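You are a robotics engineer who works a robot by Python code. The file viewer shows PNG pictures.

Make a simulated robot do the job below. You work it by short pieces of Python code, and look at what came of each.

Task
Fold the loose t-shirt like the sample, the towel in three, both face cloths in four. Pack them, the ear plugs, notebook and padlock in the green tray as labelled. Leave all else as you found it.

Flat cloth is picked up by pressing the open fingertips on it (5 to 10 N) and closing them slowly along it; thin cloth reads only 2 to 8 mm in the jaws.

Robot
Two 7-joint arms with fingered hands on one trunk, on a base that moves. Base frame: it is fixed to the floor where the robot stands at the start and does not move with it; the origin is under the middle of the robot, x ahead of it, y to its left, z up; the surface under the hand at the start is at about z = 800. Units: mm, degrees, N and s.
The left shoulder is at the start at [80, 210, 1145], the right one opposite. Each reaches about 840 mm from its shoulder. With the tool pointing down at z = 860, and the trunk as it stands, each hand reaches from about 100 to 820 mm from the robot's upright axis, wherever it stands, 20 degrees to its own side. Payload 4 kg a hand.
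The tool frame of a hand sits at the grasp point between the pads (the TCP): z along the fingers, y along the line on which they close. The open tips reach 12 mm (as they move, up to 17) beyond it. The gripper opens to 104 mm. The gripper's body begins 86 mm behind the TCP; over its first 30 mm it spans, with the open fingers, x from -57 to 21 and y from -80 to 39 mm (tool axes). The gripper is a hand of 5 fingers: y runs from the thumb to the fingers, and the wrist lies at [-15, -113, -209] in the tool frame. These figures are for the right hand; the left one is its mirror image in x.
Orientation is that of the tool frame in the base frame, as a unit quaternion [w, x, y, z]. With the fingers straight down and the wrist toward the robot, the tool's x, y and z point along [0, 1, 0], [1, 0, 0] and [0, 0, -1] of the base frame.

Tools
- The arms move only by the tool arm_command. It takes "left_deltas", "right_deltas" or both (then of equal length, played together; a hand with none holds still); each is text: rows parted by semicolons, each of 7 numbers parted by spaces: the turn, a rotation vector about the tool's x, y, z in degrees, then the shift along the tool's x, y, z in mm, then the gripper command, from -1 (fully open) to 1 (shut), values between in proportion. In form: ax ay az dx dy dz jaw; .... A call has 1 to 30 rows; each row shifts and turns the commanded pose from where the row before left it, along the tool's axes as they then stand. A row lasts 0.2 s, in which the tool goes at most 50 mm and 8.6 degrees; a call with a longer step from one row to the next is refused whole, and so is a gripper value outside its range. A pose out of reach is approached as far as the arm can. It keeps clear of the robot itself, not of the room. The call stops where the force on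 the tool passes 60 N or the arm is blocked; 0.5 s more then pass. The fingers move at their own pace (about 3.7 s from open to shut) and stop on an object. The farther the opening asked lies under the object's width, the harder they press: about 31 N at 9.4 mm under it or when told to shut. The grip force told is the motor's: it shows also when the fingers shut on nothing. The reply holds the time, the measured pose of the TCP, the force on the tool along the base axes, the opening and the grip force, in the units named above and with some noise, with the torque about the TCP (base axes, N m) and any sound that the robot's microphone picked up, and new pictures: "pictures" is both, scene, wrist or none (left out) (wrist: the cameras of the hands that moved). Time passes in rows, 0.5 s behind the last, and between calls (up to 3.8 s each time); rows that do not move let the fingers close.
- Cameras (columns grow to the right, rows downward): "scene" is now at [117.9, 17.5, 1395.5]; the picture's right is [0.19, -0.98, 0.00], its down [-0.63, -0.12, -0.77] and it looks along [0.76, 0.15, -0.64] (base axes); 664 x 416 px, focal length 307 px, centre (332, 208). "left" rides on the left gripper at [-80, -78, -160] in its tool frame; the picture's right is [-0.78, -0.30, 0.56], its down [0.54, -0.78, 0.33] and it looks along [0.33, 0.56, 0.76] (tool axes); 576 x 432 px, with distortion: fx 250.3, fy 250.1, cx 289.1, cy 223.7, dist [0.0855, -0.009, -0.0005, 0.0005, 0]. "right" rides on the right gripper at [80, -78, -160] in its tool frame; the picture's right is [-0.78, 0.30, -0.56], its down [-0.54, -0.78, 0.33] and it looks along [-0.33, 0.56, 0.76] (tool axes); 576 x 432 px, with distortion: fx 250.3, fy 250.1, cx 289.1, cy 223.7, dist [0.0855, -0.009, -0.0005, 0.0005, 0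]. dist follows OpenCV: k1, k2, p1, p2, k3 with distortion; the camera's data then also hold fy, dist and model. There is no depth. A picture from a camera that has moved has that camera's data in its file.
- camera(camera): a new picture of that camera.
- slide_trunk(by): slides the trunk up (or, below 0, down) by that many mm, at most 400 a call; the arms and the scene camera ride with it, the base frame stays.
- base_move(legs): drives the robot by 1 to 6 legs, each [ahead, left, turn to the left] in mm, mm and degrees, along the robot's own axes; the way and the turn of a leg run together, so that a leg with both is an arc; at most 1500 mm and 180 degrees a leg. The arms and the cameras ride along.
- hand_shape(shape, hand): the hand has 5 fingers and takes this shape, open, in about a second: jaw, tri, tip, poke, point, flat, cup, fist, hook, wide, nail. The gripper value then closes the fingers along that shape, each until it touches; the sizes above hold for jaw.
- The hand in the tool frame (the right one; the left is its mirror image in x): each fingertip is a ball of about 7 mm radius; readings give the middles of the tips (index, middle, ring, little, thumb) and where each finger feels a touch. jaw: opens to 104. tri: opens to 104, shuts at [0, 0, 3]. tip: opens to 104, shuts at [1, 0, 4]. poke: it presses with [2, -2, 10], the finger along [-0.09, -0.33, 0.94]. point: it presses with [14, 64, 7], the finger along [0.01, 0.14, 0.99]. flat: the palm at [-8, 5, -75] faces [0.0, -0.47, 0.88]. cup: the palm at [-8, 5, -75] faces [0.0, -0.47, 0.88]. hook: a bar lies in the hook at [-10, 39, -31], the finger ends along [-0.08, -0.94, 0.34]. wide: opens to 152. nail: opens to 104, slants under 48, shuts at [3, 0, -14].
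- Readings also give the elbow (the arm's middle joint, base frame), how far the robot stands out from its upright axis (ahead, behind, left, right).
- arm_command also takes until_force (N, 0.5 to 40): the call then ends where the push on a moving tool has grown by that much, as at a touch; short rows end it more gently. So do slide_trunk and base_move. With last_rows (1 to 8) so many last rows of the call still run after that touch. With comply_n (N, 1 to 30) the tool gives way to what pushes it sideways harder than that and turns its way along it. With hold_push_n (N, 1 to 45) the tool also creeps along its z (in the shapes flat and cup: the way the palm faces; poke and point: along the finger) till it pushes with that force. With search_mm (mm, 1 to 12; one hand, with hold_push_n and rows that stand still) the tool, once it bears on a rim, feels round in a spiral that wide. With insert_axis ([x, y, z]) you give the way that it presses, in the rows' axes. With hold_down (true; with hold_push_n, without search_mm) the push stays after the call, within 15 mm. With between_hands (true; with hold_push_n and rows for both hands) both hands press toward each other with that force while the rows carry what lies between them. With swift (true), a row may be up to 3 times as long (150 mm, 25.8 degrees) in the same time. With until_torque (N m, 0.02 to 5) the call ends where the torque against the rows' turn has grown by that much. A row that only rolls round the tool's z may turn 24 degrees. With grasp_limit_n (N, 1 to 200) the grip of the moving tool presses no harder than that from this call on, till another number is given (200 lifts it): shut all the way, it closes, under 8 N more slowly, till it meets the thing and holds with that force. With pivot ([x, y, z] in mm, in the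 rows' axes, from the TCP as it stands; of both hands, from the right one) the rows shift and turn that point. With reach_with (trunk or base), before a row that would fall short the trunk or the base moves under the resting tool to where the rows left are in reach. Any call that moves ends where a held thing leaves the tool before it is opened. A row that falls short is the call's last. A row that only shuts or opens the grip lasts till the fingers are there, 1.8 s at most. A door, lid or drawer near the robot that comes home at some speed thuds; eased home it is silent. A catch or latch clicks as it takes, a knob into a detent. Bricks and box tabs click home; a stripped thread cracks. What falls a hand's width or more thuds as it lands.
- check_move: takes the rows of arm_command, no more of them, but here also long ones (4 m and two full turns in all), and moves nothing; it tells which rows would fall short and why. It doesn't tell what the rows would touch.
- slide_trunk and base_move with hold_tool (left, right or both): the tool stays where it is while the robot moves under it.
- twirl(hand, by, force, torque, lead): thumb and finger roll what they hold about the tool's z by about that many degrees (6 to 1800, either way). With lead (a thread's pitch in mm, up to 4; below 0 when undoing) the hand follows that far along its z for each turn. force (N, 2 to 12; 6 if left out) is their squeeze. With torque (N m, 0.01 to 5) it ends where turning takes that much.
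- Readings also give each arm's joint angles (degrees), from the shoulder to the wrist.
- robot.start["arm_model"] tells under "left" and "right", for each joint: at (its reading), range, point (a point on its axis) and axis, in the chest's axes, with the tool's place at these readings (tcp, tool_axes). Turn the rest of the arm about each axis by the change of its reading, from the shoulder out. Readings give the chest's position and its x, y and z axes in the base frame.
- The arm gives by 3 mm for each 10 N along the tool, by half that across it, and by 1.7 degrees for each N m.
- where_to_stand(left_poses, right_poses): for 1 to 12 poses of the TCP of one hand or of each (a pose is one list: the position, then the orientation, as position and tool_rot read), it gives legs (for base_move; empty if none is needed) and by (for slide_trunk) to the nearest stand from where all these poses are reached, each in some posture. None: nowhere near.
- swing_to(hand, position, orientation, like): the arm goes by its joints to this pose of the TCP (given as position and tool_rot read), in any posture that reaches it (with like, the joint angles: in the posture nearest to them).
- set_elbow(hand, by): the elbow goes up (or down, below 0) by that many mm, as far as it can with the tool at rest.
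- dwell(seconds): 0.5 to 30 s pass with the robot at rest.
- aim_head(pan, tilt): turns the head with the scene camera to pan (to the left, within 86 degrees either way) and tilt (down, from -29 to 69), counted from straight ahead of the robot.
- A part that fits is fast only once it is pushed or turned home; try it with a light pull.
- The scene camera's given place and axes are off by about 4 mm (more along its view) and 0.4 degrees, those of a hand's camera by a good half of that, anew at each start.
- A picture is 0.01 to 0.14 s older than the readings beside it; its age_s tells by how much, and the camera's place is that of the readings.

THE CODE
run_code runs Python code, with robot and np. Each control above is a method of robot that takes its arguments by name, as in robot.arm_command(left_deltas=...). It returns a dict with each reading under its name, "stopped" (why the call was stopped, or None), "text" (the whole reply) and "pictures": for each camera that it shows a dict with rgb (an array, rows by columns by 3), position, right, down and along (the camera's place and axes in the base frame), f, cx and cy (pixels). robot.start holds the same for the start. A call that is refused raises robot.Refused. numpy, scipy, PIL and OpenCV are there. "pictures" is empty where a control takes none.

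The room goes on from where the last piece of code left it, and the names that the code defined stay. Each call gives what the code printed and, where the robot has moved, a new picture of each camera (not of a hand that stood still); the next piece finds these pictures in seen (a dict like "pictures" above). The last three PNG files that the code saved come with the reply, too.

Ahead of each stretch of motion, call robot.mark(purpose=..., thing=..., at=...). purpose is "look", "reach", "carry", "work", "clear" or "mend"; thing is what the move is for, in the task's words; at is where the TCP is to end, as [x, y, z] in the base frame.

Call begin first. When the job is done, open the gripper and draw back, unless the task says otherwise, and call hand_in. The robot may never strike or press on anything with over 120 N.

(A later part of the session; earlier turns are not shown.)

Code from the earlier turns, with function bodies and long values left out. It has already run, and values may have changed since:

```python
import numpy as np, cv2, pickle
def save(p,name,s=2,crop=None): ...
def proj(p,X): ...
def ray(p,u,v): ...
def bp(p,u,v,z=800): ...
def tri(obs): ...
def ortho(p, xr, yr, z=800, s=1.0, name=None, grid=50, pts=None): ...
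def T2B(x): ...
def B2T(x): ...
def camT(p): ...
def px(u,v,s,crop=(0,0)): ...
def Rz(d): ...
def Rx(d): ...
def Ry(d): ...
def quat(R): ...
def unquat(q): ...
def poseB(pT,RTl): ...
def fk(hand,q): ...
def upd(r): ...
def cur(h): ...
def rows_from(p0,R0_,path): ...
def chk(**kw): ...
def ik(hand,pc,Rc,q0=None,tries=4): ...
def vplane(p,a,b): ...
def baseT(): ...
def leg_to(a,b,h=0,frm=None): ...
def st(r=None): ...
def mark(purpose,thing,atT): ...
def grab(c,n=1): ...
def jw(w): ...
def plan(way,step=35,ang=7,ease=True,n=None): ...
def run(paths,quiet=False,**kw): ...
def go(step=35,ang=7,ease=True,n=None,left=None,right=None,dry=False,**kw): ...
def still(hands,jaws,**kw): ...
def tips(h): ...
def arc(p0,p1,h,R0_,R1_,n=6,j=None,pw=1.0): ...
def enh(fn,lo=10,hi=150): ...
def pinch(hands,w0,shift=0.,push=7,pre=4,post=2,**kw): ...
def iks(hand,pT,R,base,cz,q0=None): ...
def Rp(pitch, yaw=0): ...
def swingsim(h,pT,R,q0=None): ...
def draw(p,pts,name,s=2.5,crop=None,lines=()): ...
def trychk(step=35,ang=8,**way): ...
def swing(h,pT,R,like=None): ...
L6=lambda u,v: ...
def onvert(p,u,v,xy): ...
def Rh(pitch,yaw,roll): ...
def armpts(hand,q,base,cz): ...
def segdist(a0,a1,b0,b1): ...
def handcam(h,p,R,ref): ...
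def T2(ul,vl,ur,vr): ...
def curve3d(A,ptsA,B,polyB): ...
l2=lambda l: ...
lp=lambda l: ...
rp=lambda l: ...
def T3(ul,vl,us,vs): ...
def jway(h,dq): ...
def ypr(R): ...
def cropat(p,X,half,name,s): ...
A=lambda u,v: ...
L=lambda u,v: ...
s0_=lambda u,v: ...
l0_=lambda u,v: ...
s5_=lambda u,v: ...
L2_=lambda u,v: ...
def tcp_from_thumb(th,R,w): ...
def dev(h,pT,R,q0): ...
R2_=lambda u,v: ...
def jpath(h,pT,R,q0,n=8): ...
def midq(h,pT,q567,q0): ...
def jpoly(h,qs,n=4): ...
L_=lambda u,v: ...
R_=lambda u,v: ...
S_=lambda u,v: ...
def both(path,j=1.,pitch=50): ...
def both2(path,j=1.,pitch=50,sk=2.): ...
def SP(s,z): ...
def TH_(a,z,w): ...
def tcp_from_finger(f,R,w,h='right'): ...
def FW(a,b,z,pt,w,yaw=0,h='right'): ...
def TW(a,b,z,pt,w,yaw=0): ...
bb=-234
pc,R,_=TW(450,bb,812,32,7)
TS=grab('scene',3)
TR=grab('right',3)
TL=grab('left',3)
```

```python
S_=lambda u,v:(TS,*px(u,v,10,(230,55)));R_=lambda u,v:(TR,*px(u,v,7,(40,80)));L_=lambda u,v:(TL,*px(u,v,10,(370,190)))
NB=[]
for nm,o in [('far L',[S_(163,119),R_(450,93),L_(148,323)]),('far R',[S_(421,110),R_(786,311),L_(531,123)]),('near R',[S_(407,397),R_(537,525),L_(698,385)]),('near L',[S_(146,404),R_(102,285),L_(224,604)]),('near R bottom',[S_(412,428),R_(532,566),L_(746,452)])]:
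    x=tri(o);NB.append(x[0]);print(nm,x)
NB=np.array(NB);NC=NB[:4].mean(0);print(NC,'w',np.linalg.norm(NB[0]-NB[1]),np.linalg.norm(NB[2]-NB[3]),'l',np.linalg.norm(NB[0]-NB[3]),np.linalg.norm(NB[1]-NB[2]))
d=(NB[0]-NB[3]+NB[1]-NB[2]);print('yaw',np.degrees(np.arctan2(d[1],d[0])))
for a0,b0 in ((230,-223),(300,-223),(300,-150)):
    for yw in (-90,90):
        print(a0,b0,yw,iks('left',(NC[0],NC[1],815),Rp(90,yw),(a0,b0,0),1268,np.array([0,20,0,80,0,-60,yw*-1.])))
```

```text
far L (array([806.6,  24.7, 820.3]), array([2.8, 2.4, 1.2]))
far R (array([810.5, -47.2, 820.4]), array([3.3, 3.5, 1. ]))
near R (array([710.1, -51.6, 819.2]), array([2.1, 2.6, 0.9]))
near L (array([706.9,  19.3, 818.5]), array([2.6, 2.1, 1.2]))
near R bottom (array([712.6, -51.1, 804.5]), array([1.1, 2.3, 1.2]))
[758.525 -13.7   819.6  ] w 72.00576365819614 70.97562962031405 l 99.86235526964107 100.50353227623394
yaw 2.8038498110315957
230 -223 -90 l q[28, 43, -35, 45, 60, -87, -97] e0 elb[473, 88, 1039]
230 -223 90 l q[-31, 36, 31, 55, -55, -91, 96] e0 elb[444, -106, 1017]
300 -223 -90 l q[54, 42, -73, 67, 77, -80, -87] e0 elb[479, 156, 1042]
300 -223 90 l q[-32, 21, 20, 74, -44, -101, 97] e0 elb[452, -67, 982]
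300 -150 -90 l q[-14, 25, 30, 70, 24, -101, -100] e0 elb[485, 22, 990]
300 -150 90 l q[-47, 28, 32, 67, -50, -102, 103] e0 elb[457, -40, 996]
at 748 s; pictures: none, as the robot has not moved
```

```python
Rn=Rp(90,-87.2)
for q0 in ([0,25,0,70,40,-90,-95.],[40,40,-50,70,70,-85,-90.]):
    q1=swingsim('left',(520,-14,930),Rn,np.array(q0))
```

```text
[  40.   42.  -42.   74.   66. -100.  -76.] 0.0
[484.  29. 971.] wrist [ 263.    6. 1058.] elbow [  36.  203. 1074.]
[ 536.   -8. 1011.] wrist [ 304.   24. 1059.] elbow [  65.  207. 1070.]
[ 565.  -46. 1032.] wrist [ 346.   40. 1067.] elbow [  95.  206. 1065.]
[ 581.  -73. 1034.] wrist [ 386.   54. 1081.] elbow [ 124.  202. 1060.]
[ 590.  -84. 1020.] wrist [ 422.   67. 1098.] elbow [ 153.  193. 1055.]
[591. -79. 996.] wrist [ 455.   77. 1115.] elbow [ 180.  180. 1050.]
[582. -61. 969.] wrist [ 484.   87. 1129.] elbow [ 205.  163. 1046.]
[559. -37. 945.] wrist [ 508.   94. 1138.] elbow [ 228.  143. 1041.]
[520. -14. 930.] wrist [ 529.  100. 1139.] elbow [ 247.  120. 1037.]
[ 53.  60. -78.  74.  93. -80. -72.] 0.0
[484.  29. 971.] wrist [ 263.    6. 1058.] elbow [  36.  203. 1074.]
[519.  -1. 980.] wrist [ 292.   26. 1048.] elbow [  59.  213. 1079.]
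[539. -31. 979.] wrist [ 324.   46. 1045.] elbow [  83.  222. 1084.]
[549. -55. 969.] wrist [ 358.   64. 1049.] elbow [ 109.  227. 1089.]
[551. -68. 955.] wrist [ 394.   78. 1059.] elbow [ 136.  229. 1095.]
[548. -68. 939.] wrist [ 430.   90. 1074.] elbow [ 164.  228. 1100.]
[542. -56. 927.] wrist [ 465.   97. 1093.] elbow [ 192.  224. 1105.]
[533. -37. 923.] wrist [ 498.  101. 1115.] elbow [ 221.  216. 1110.]
[520. -14. 930.] wrist [ 529.  100. 1139.] elbow [ 248.  204. 1115.]
at 748 s; pictures: none, as the robot has not moved
```

```python
mark('reach','notebook',(750,0,930))
q1=dev('left',(520,0,930),Rn,np.array([0,25,0,70,40,-90,-95.]))
r=swing('left',(520,0,930),Rn,like=q1)
if r is not None:
    r=robot.base_move(legs=[leg_to(260,-235,0)]);upd(r);st(r)
    TS=grab('scene',3);TL=grab('left',3)
    draw(TL,list(NB),'a.png',2)
```

```text
(520, 0, 930) [  38.   41.  -35.   73.   62. -104.  -79.] 0.1 dev 151.0 sink 0.0 bmax 29.0
left [ 5.198e+02 -4.000e-01  9.301e+02] rv [ -0.1  -0.3 -87.4] F [ 2.2 -0.7  0.7] w 48.0 gf 0.0 elb [ 248.  106. 1027.] q [38, 40, -34, 75, 61, -105, -79]
right [ 530.2 -250.8 1004.8] rv [  0.2 -14.   -0. ] F [ 0.1  1.6 -1.2] w 0.0 gf 19.0 elb [ 201. -419.  981.] q [-13, 20, -23, 110, -21, -86, 32]
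base [  32.5 -223.4    0. ] chest z 1268.4 t 751.5
left [749.2 -11.7 930.1] rv [ -0.2  -0.2 -87.4] F [ 0.9 -0.1 -0.5] w 48.0 gf 0.0 elb [ 478.   95. 1028.] q [38, 40, -34, 75, 61, -105, -79]
right [ 759.3 -262.5 1005.1] rv [  0.2 -14.   -0. ] F [ 2.3  1.3 -1.9] w 0.0 gf 20.7 elb [ 430. -431.  981.] q [-13, 20, -23, 110, -21, -86, 32]
base [ 260.5 -231.3    0. ] chest z 1268.4 t 754.0
at 755 s; pictures: scene, right, left, a.png
```

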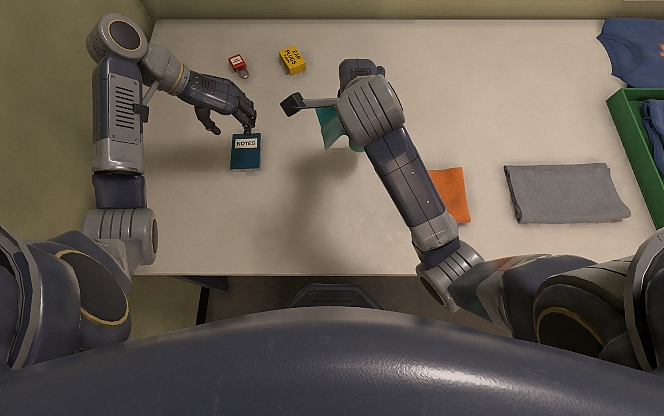

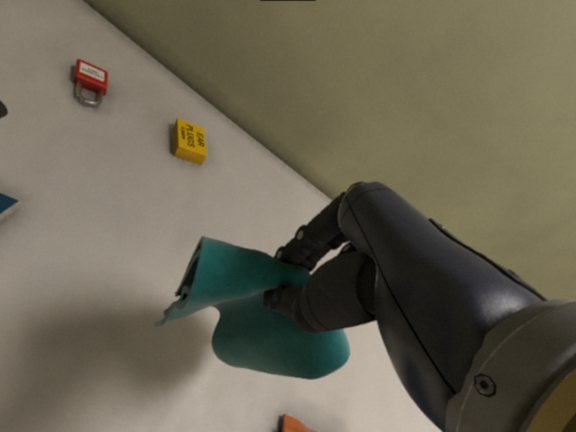

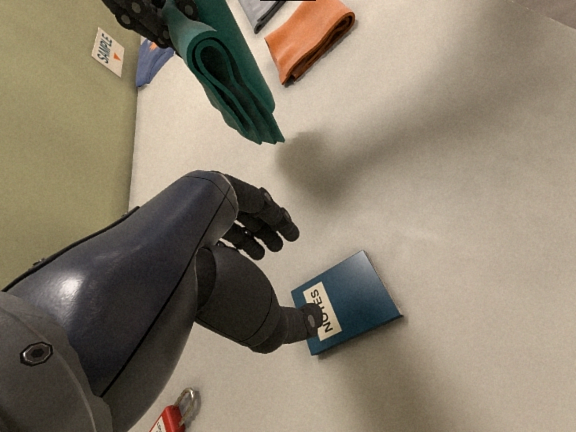

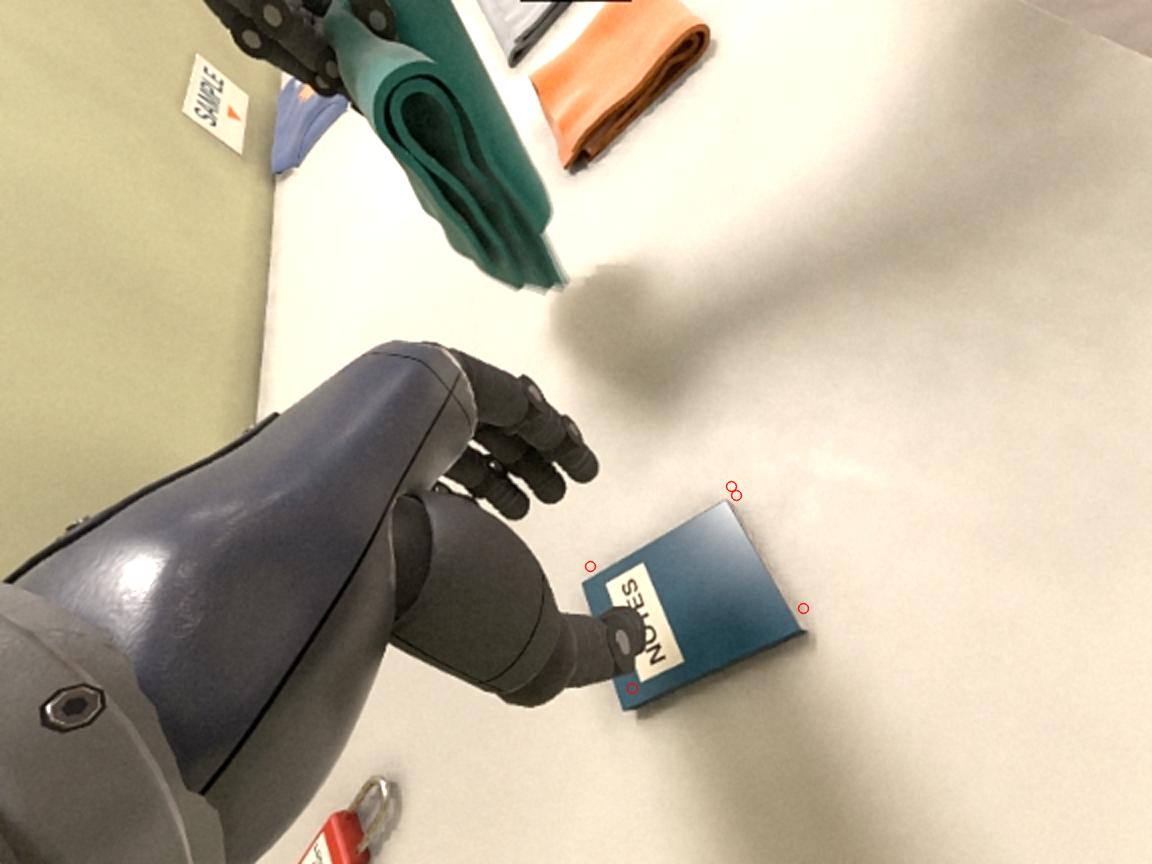

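```python
draw(TS,list(NB),'c.png',12,(220,120,275,180));draw(TL,[],'b.png',7,(280,240,415,365))
ortho(TS,(680,840),(-90,70),815,5,'o.png')
```

```text
at 755 s; pictures: c.png, b.png, o.png
```

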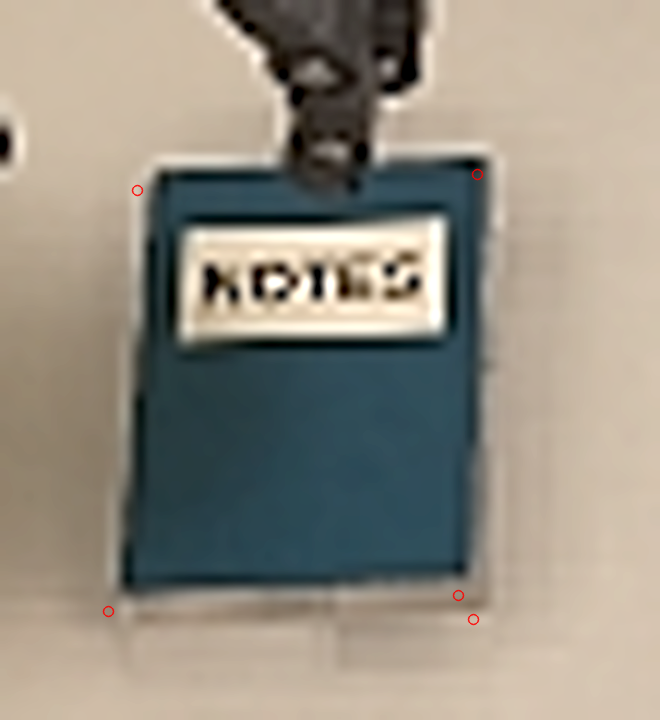

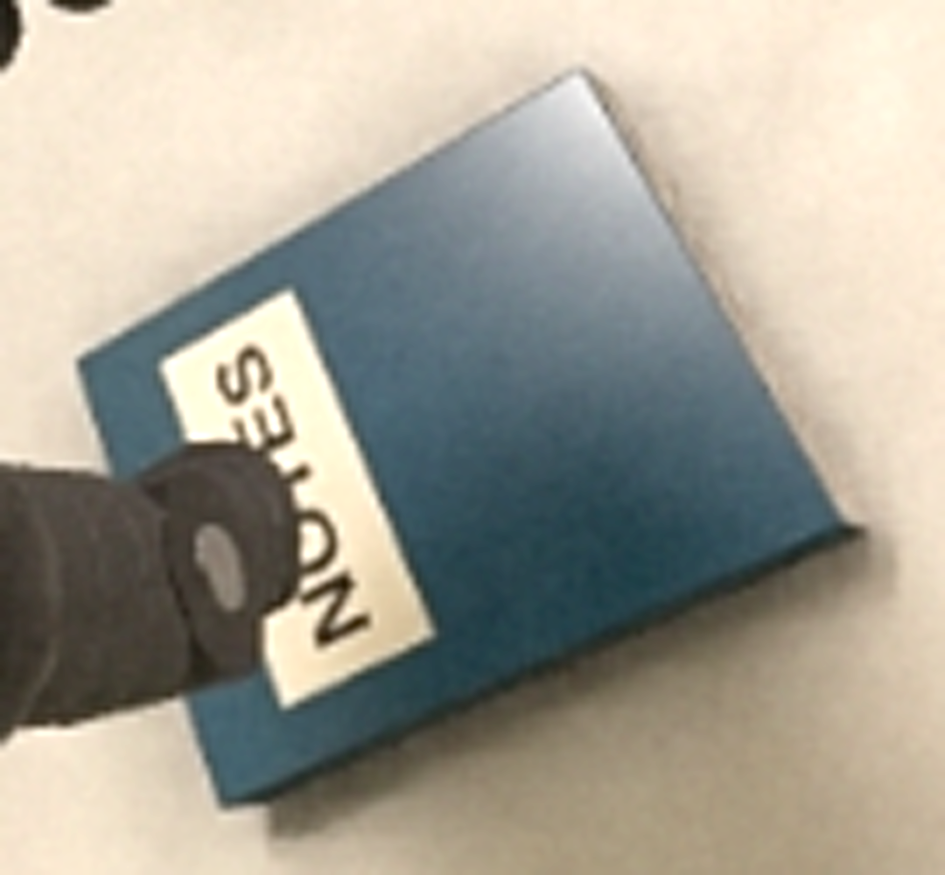

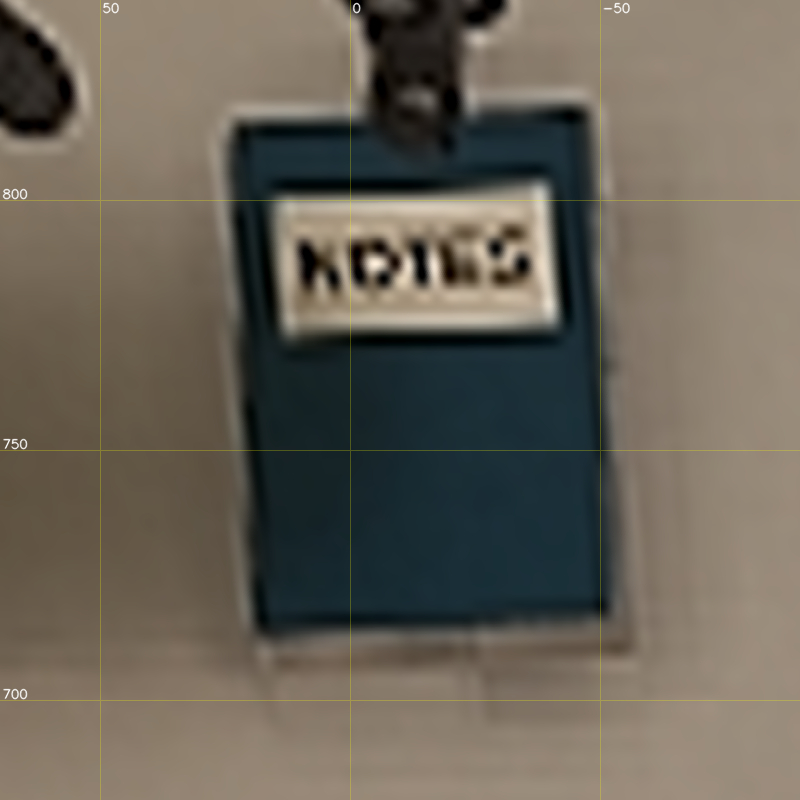

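```python
S_=lambda u,v:(TS,*px(u,v,12,(220,120)));L_=lambda u,v:(TL,*px(u,v,7,(280,240)))
Lc=[(222,806),(76,360),(580,67),(842,521)];Sc=[(155,172),(488,158),(468,575),(122,590)]
for l,s in zip(Lc,Sc): print(tri([S_(*s),L_(*l)]),bp(*L_(*l),815).round(1),bp(*S_(*s),815).round(1))
print('bottom',bp(*L_(866,531),800).round(1),bp(*L_(266,803),800).round(1))
draw(TL,[tuple(t) for t in tips('left')],'a.png',5,(200,170,360,370))
```

```text
(array([828. ,  30.4, 796.8]), array([0.4, 0.4])) [818.3  32.3 815. ] [814.9  23.5 815. ]
(array([826.4, -45.1, 805.9]), array([1.3, 1.3])) [822.6 -42.1 815. ] [818.4 -47.6 815. ]
(array([718.9, -50.4, 810.1]), array([0.9, 0.9])) [717.1 -47.9 815. ] [717.2 -52.1 815. ]
(array([716.9,  23.5, 804.7]), array([2.6, 2.6])) [713.   26.4 815. ] [713.7  18.4 815. ]
bottom [713.3  26.6 800. ] [818.7  32.5 800. ]
at 755 s; pictures: a.png
```

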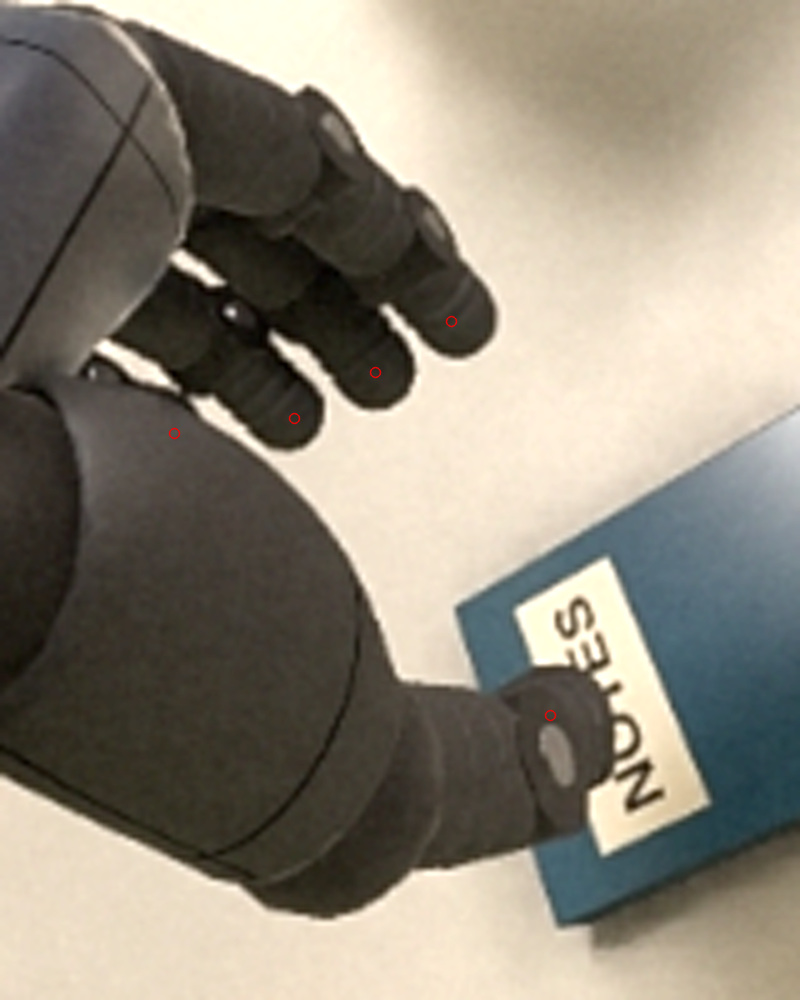

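```python
Rn=Rp(90,-86.9);NCt=np.array([767.8,-7.8,0]);Gn=NCt-8*Rn[:,0]
mark('reach','notebook',Gn+[0,0,814])
r=go(left=[(Gn+[0,0,880],Rn,jw(90)),(Gn+[0,0,840],Rn,jw(96)),(Gn+[0,0,826],Rn,jw(96))],n=11,ease=False,pictures='none',quiet=True)
r=go(left=[(Gn+[0,0,814],Rn,jw(96))],step=4,ease=False,until_force=8,pictures='none')
print(tips('left'))
TL=grab('left',2);draw(TL,[],'a.png',3,(150,100,480,432))
```

```text
left [759.8  -9.  814. ] rv [ -0.1  -0.4 -86.9] F [1.1 0.7 0.7] w 95.2 gf 0.2 elb [ 466.   79. 1014.] q [35, 35, -35, 58, 57, -90, -94]
right [ 759.3 -262.3 1005. ] rv [  0.2 -14.   -0. ] F [ 1.2  2.1 -3.4] w 0.0 gf 19.6 elb [ 430. -431.  981.] q [-13, 20, -23, 110, -21, -86, 32]
base [ 260.4 -231.2    0. ] chest z 1268.4 t 758.5
[[756.3 -64.6 810.1]
 [774.4 -63.4 809.5]
 [790.7 -62.  814.3]
 [806.  -61.  832.1]
 [756.8  47.1 810.4]]
at 759 s; pictures: scene, left, a.png
```

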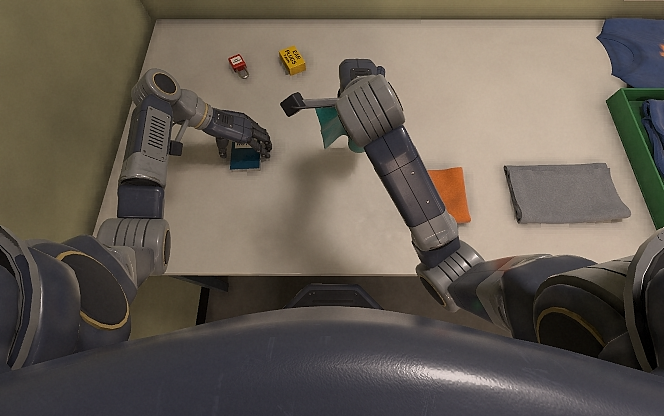

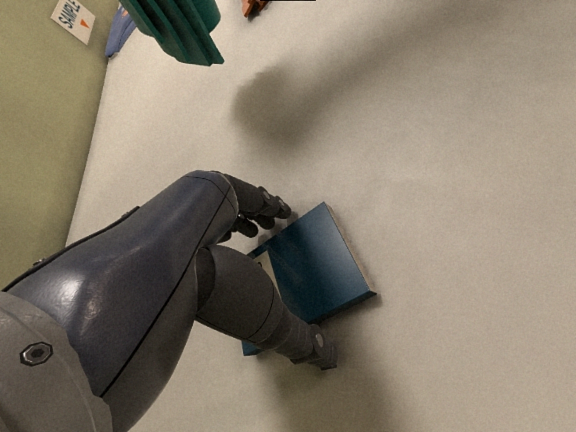

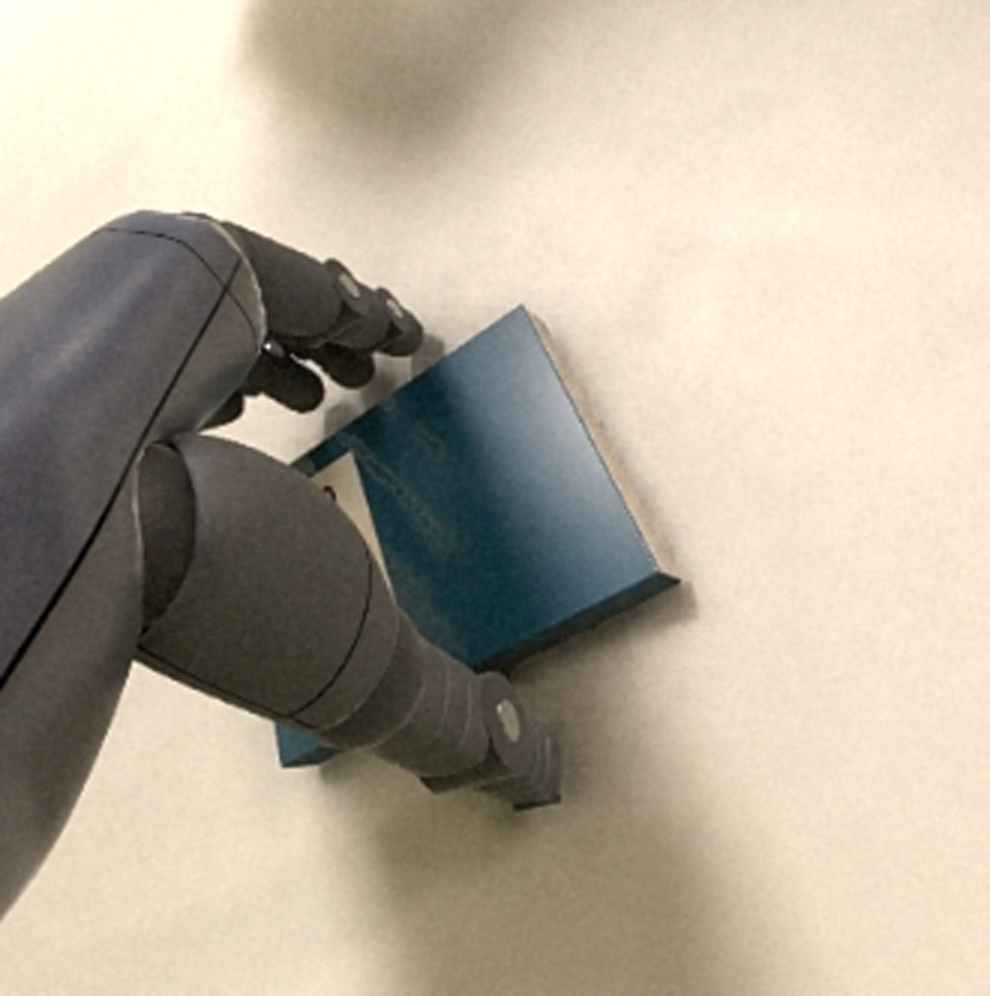

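```python
r=go(left=[(Gn+[0,0,813],Rn,jw(55))],n=4,ease=False,pictures='none',quiet=True,grasp_limit_n=15)
r=still(['left'],[jw(55)]*3,pictures='none')
print(tips('left'),r.get('left_touch'))
if r['left_grip_width']>66 and r['left_grip_force']>8:
    mark('carry','notebook',(735,-10,930))
    r=go(left=[(Gn+[0,0,850],Rn,None),((735,-10,930),Rp(90,-90),None)],step=22,ang=5,pictures='none')
TL=grab('left',2);draw(TL,[],'a.png',3,(150,100,480,432))
```

```text
| left_touch: [[-5.9, 37.0, 3.9], [11.0, 36.5, 3.6], [27.1, 36.5, 0.3], -, [-0.8, -36.8, 2.8]]
left [759.7  -7.4 813.7] rv [  0.3   0.  -87. ] F [1.2 0.2 0.3] w 68.5 gf 15.4 elb [ 466.   79. 1014.] q [36, 35, -35, 58, 56, -90, -94]
right [ 759.3 -262.3 1005. ] rv [  0.2 -14.   -0. ] F [ 1.1  2.  -3.3] w 0.0 gf 20.0 elb [ 430. -431.  981.] q [-13, 20, -23, 110, -21, -86, 32]
base [ 260.4 -231.2    0. ] chest z 1268.4 t 760.5
[[756.4 -50.1 809.3]
 [772.8 -48.3 809.4]
 [789.3 -47.9 813.7]
 [805.  -43.  825.8]
 [755.9  34.6 810.4]] [[-5.9, 37.0, 3.9], [11.0, 36.5, 3.6], [27.1, 36.5, 0.3], None, [-0.8, -36.8, 2.8]]
  | left_touch: [[-5.7, 36.7, 3.3], [11.2, 36.2, 3.3], [26.6, 36.5, 0.6], -, [0.5, -37.3, 2.2]]
left [735.7 -10.  929.8] rv [ -0.3  -0.  -89.9] F [ 1.3 -0.3 -1.7] w 68.5 gf 15.1 elb [ 471.   95. 1024.] q [39, 39, -34, 77, 61, -107, -81]
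right [ 759.3 -262.4 1004.9] rv [  0.2 -14.   -0. ] F [ 1.2  1.9 -3.3] w 0.0 gf 20.0 elb [ 430. -431.  981.] q [-13, 20, -23, 109, -21, -86, 32]
base [ 260.4 -231.2    0. ] chest z 1268.5 t 762.3
at 762 s; pictures: scene, left, a.png
```

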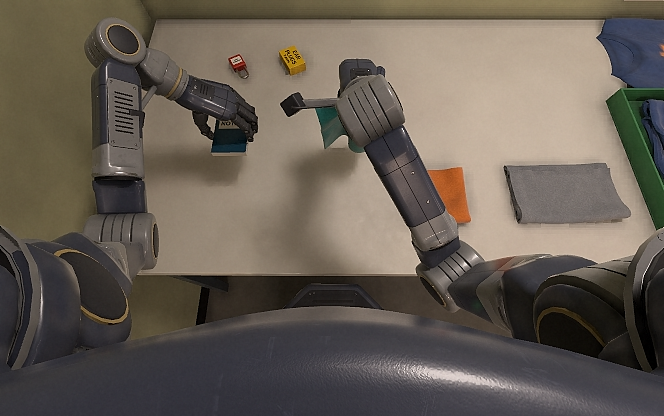

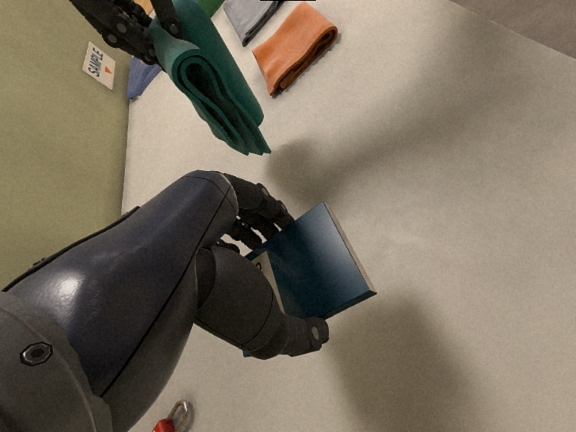

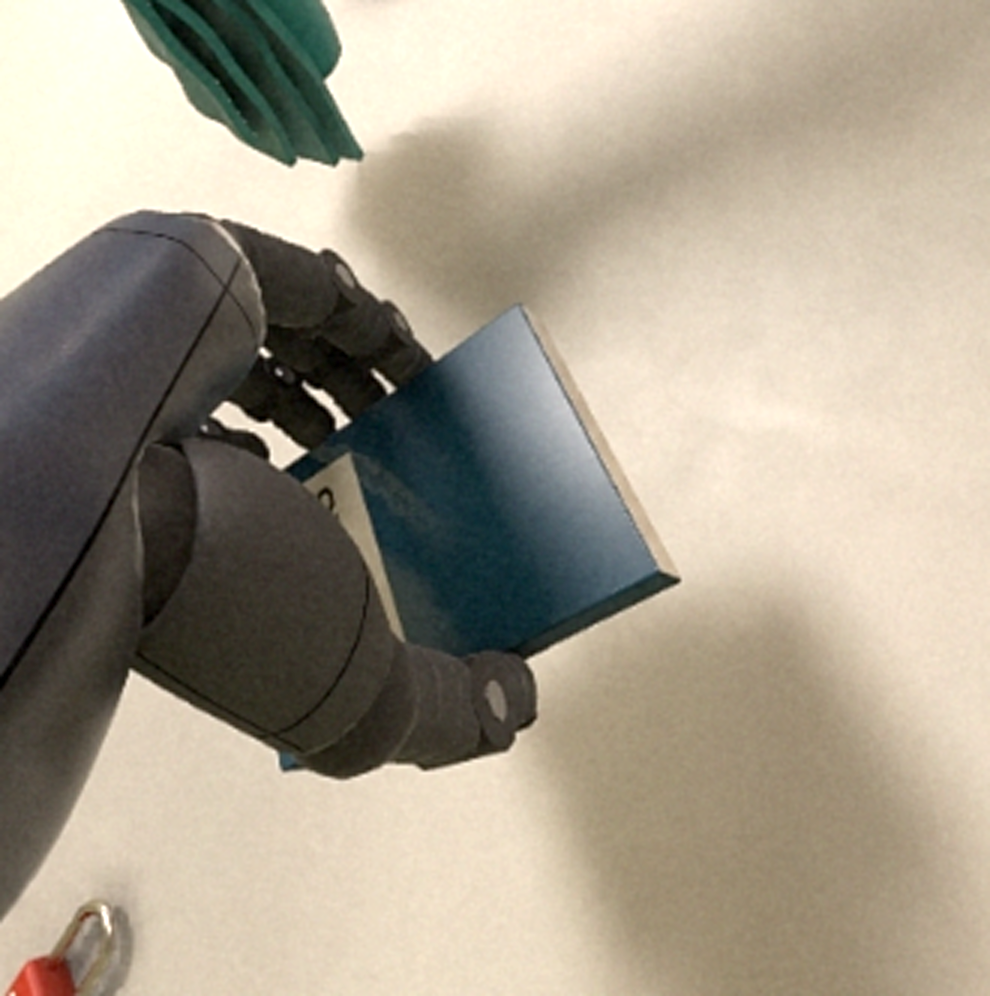

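```python
G_=dict(globals());out=[]
for k,v in G_.items():
    if isinstance(v,dict) and 'rgb' in v and 'position' in v and v['rgb'].shape[1]==664:
        uv=proj(v,np.array([450,-1900,800.]))
        if not np.isnan(uv).any() and 0<uv[0]<664 and 0<uv[1]<416: out.append((k,np.round(v['position']),uv.round()))
print(out)
if out: save(G_[min(out,key=lambda o:o[1][1])[0]],'s0.png',2)
```

```text
[('P1', array([ 103.,  -54., 1402.]), array([585., 143.])), ('s1', array([  83.,  -82., 1402.]), array([462., 123.])), ('STRAY', array([   33., -1199.,  1538.]), array([585., 251.]))]
at 762 s; pictures: s0.png
```

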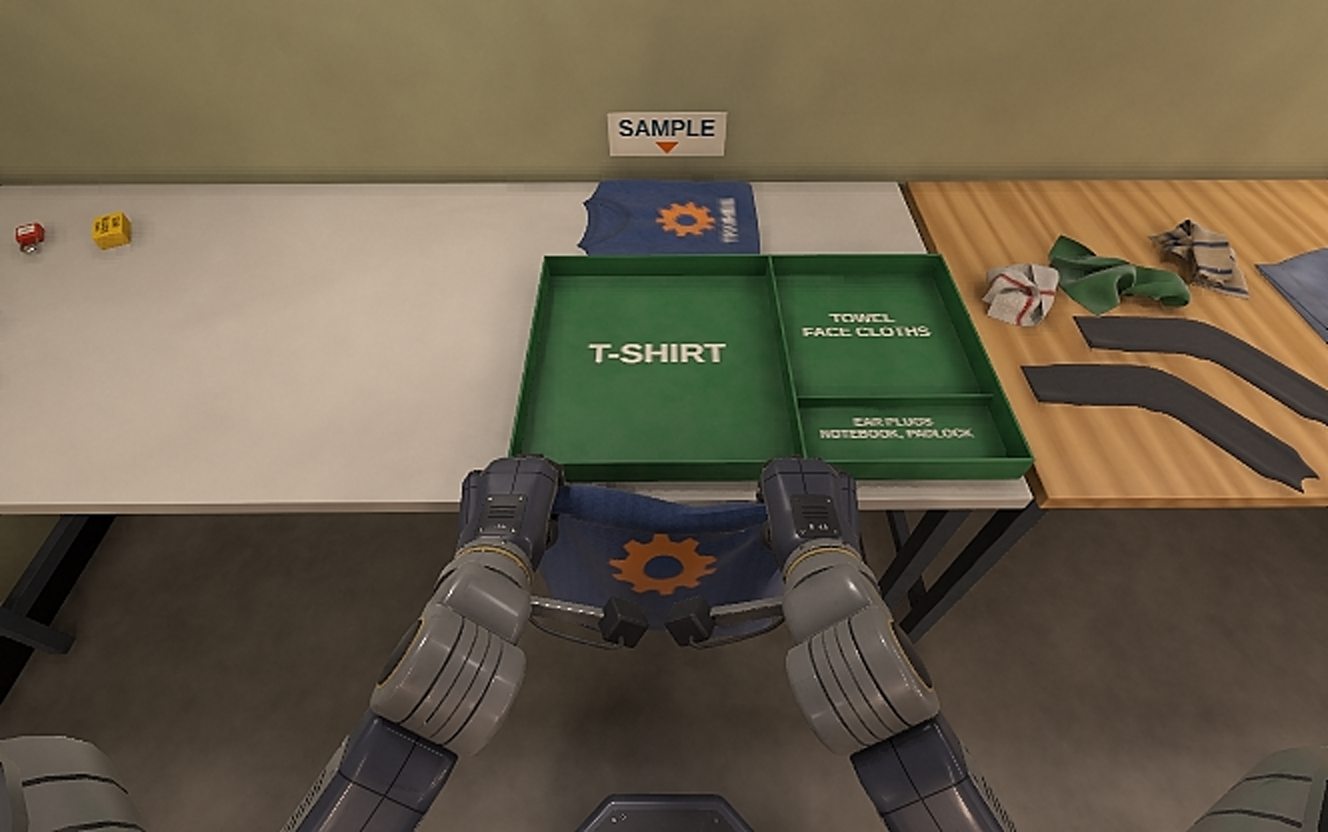

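```python
mark('carry','teal face cloth',(629,-1591,1005))
r=robot.base_move(legs=[leg_to(130,-1560,0)]);upd(r);st(r)
TS=grab('scene',3);TL=grab('left',3);TR=grab('right',3)
save(TL,'l.png',2);save(TR,'r.png',2)
```

```text
| left_touch: [[-6.2, 36.7, 4.2], [10.7, 37.2, 4.2], [27.2, 37.1, 0.3], -, [0.1, -37.7, 3.0]]
left [  606.8 -1322.9   929.4] rv [ -0.4  -0.1 -90. ] F [ 2.  -0.1 -1.1] w 68.5 gf 14.5 elb [  342. -1218.  1024.] q [39, 39, -34, 77, 61, -107, -81]
right [  630.  -1574.9  1004.8] rv [  0.2 -14.   -0.2] F [-0.   0.3 -1.8] w 0.0 gf 20.1 elb [  301. -1743.   981.] q [-13, 20, -23, 109, -21, -86, 32]
base [ 1.3620e+02 -1.5493e+03  1.0000e-01] chest z 1268.5 t 769.0
at 769 s; pictures: scene, right, left, l.png, r.png
```

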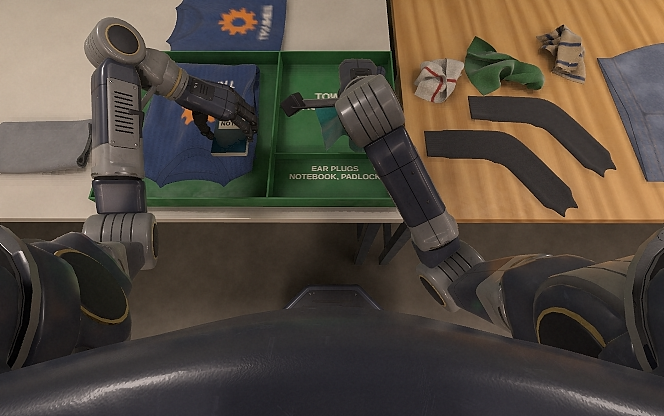

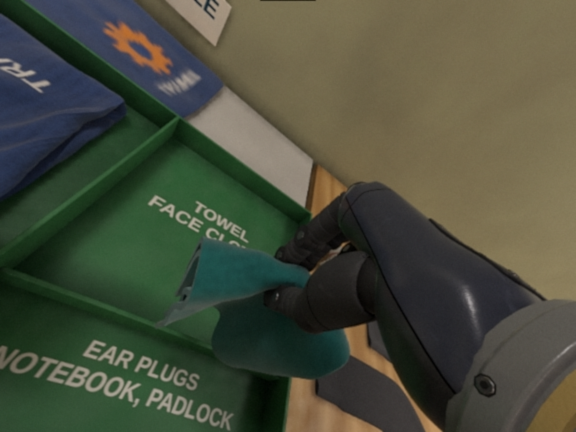

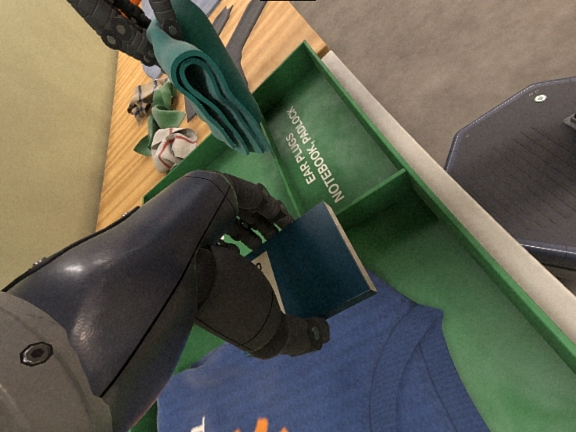

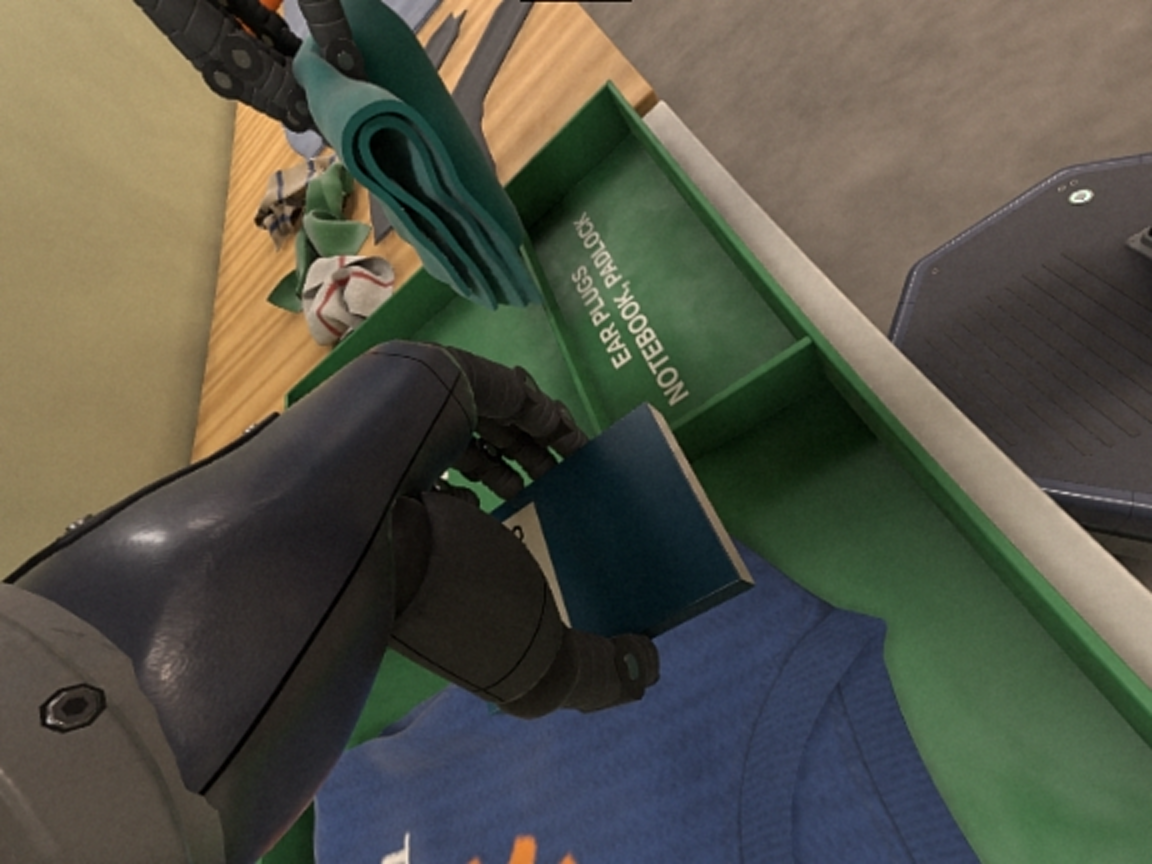

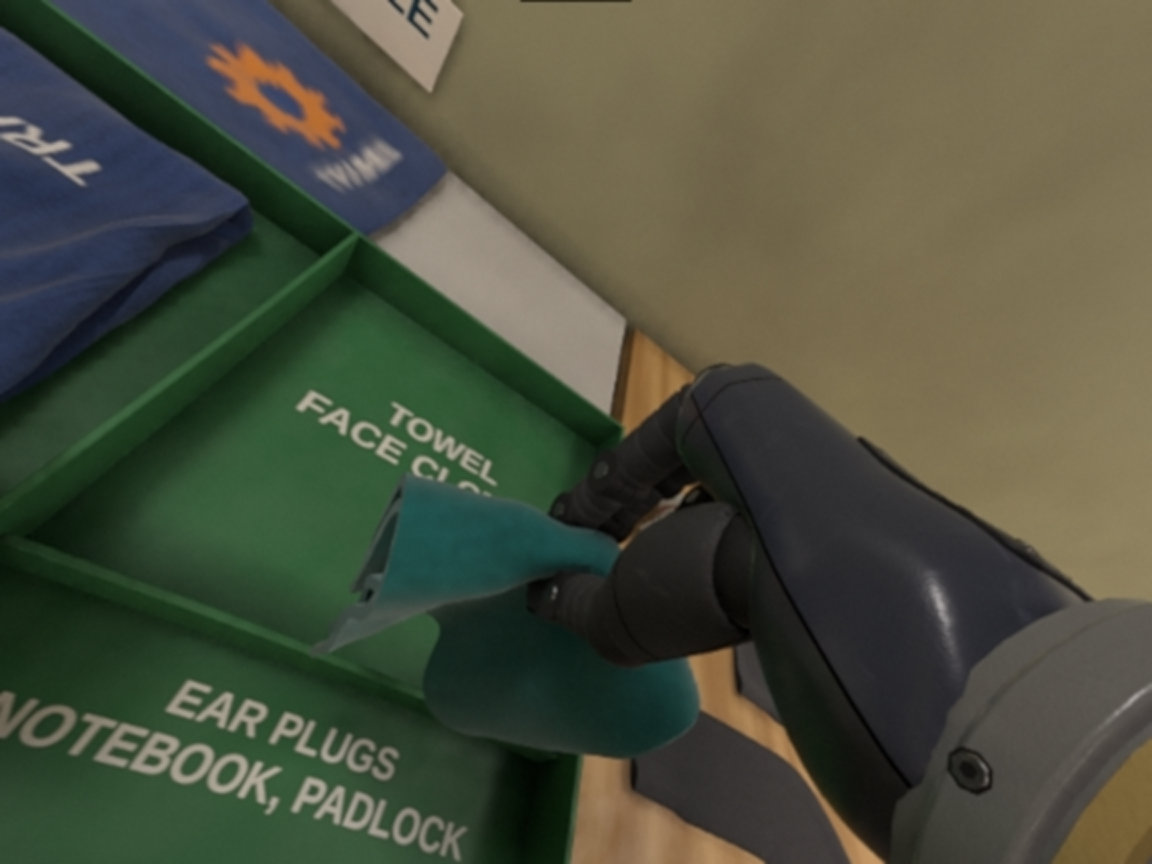

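```python
L_=lambda u,v:(TL,*px(u,v,2));R_=lambda u,v:(TR,*px(u,v,2))
print('div right top',tri([L_(523,247),R_(556,757)]))
for nm,o,z in [('nearR top',L_(610,82),847),('maindiv near top',L_(810,341),847),('nearR floor',L_(632,137),804),('maindiv far top',R_(357,236),847),('farR top',R_(622,428),847),('farL floor',R_(346,276),804),('farR floor',R_(606,447),804),('div left top',R_(8,538),834)]:
    print(nm,bp(*o,z).round(1))
a=ortho(TL,(450,700),(-1740,-1350),847,3,'o1.png',grid=25);a=ortho(TR,(480,960),(-1740,-1350),847,2.2,'o2.png',grid=50);a=ortho(TS,(450,980),(-1740,-1350),847,2,'o3.png')
```

```text
div right top (array([  635.9, -1728.9,   784.4]), array([1.7, 1.7]))
nearR top [  487.5 -1718.7   847. ]
maindiv near top [  492.6 -1396.8   847. ]
nearR floor [  494.1 -1708.3   804. ]
maindiv far top [  935.1 -1395.1   847. ]
farR top [  937.2 -1703.5   847. ]
farL floor [  934.1 -1400.    804. ]
farR floor [  948. -1715.   804.]
div left top [  620.  -1402.6   834. ]
at 769 s; pictures: o1.png, o2.png, o3.png
```

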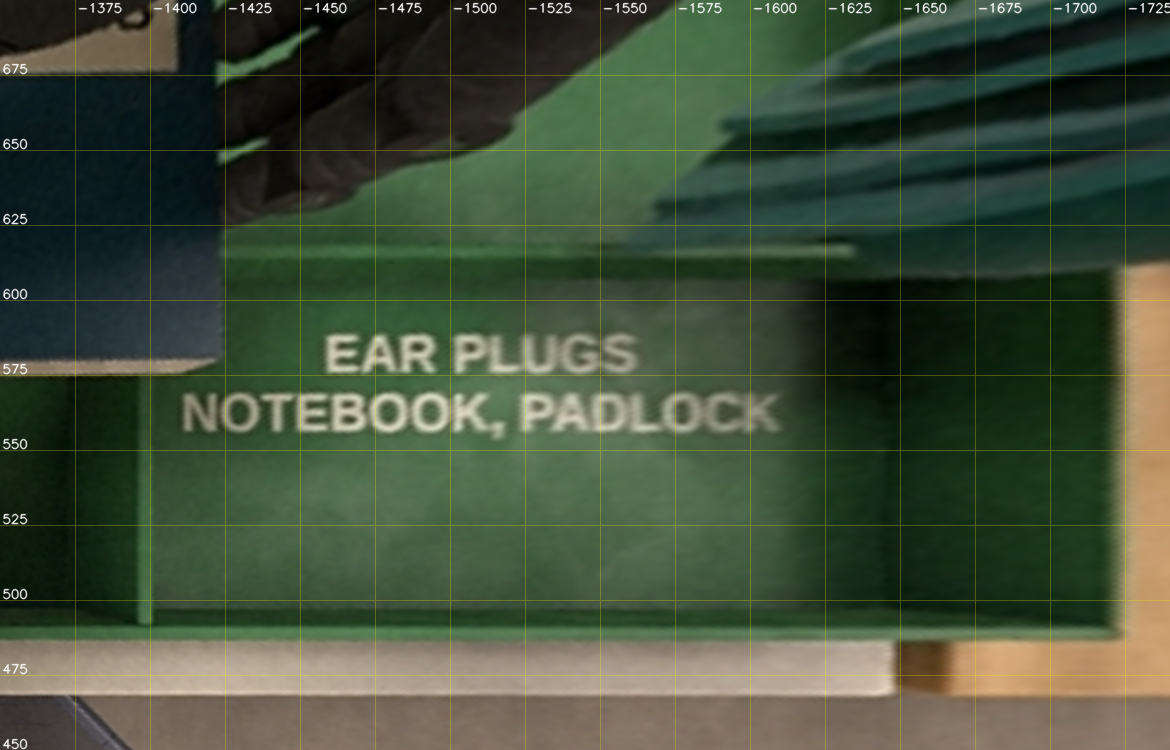

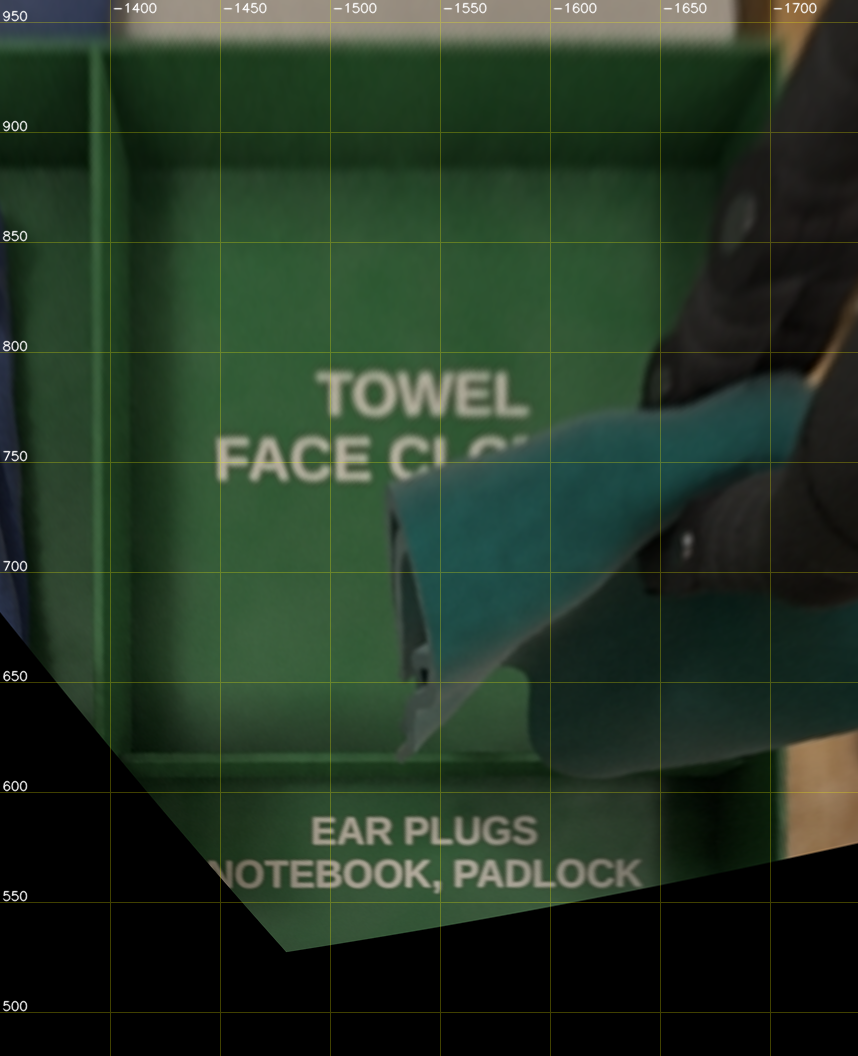

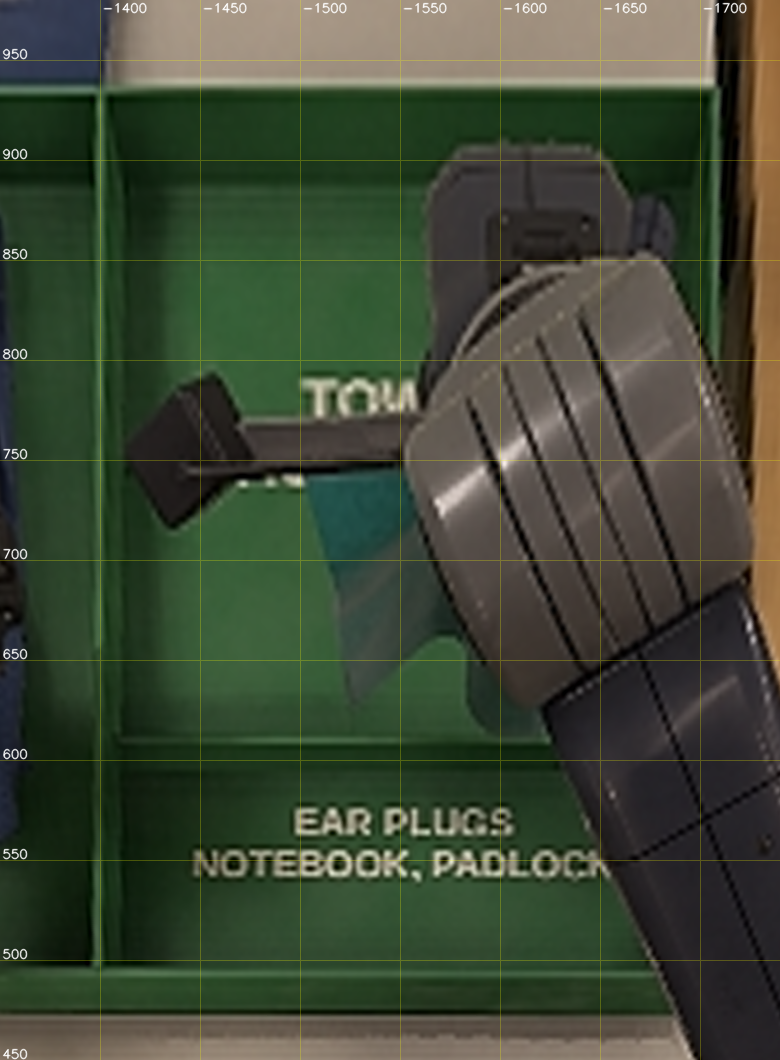

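```python
bt=-1624
mark('carry','teal face cloth',(675,bt,834))
way=[((750,-1610,975),Rp(60,0),1.),((828,bt,935),Rp(50,0),1.),((815,bt,912),Rp(50,0),1.),((770,bt,885),Rp(51,0),1.),((725,bt,860),Rp(53,0),1.)]
r=go(right=way,step=16,ang=5,pictures='none')
TS=grab('scene',3);TL=grab('left',3);TR=grab('right',3)
draw(TL,[],'a.png',4,(100,20,370,260));draw(TR,[],'b.png',3,(100,130,440,432))
```

```text
| left_touch: [[-5.8, 37.5, 3.4], [11.1, 37.0, 4.7], [27.2, 37.4, -0.3], -, [0.1, -37.3, 2.8]]
left [  606.6 -1323.6   929.6] rv [ -0.4  -0.1 -90. ] F [ 1.9  0.6 -1.3] w 68.5 gf 14.9 elb [  342. -1218.  1024.] q [39, 39, -34, 77, 61, -107, -81]
right [  725.1 -1624.2   860. ] rv [ -0.1 -37.1   0.1] F [ 1.7  2.6 -2.5] w 0.0 gf 19.9 elb [  229. -1758.   968.] q [-10, 7, -13, 78, -62, -25, 68]
base [ 1.3620e+02 -1.5493e+03  1.0000e-01] chest z 1268.5 t 774.4
at 774 s; pictures: scene, right, a.png, b.png
```

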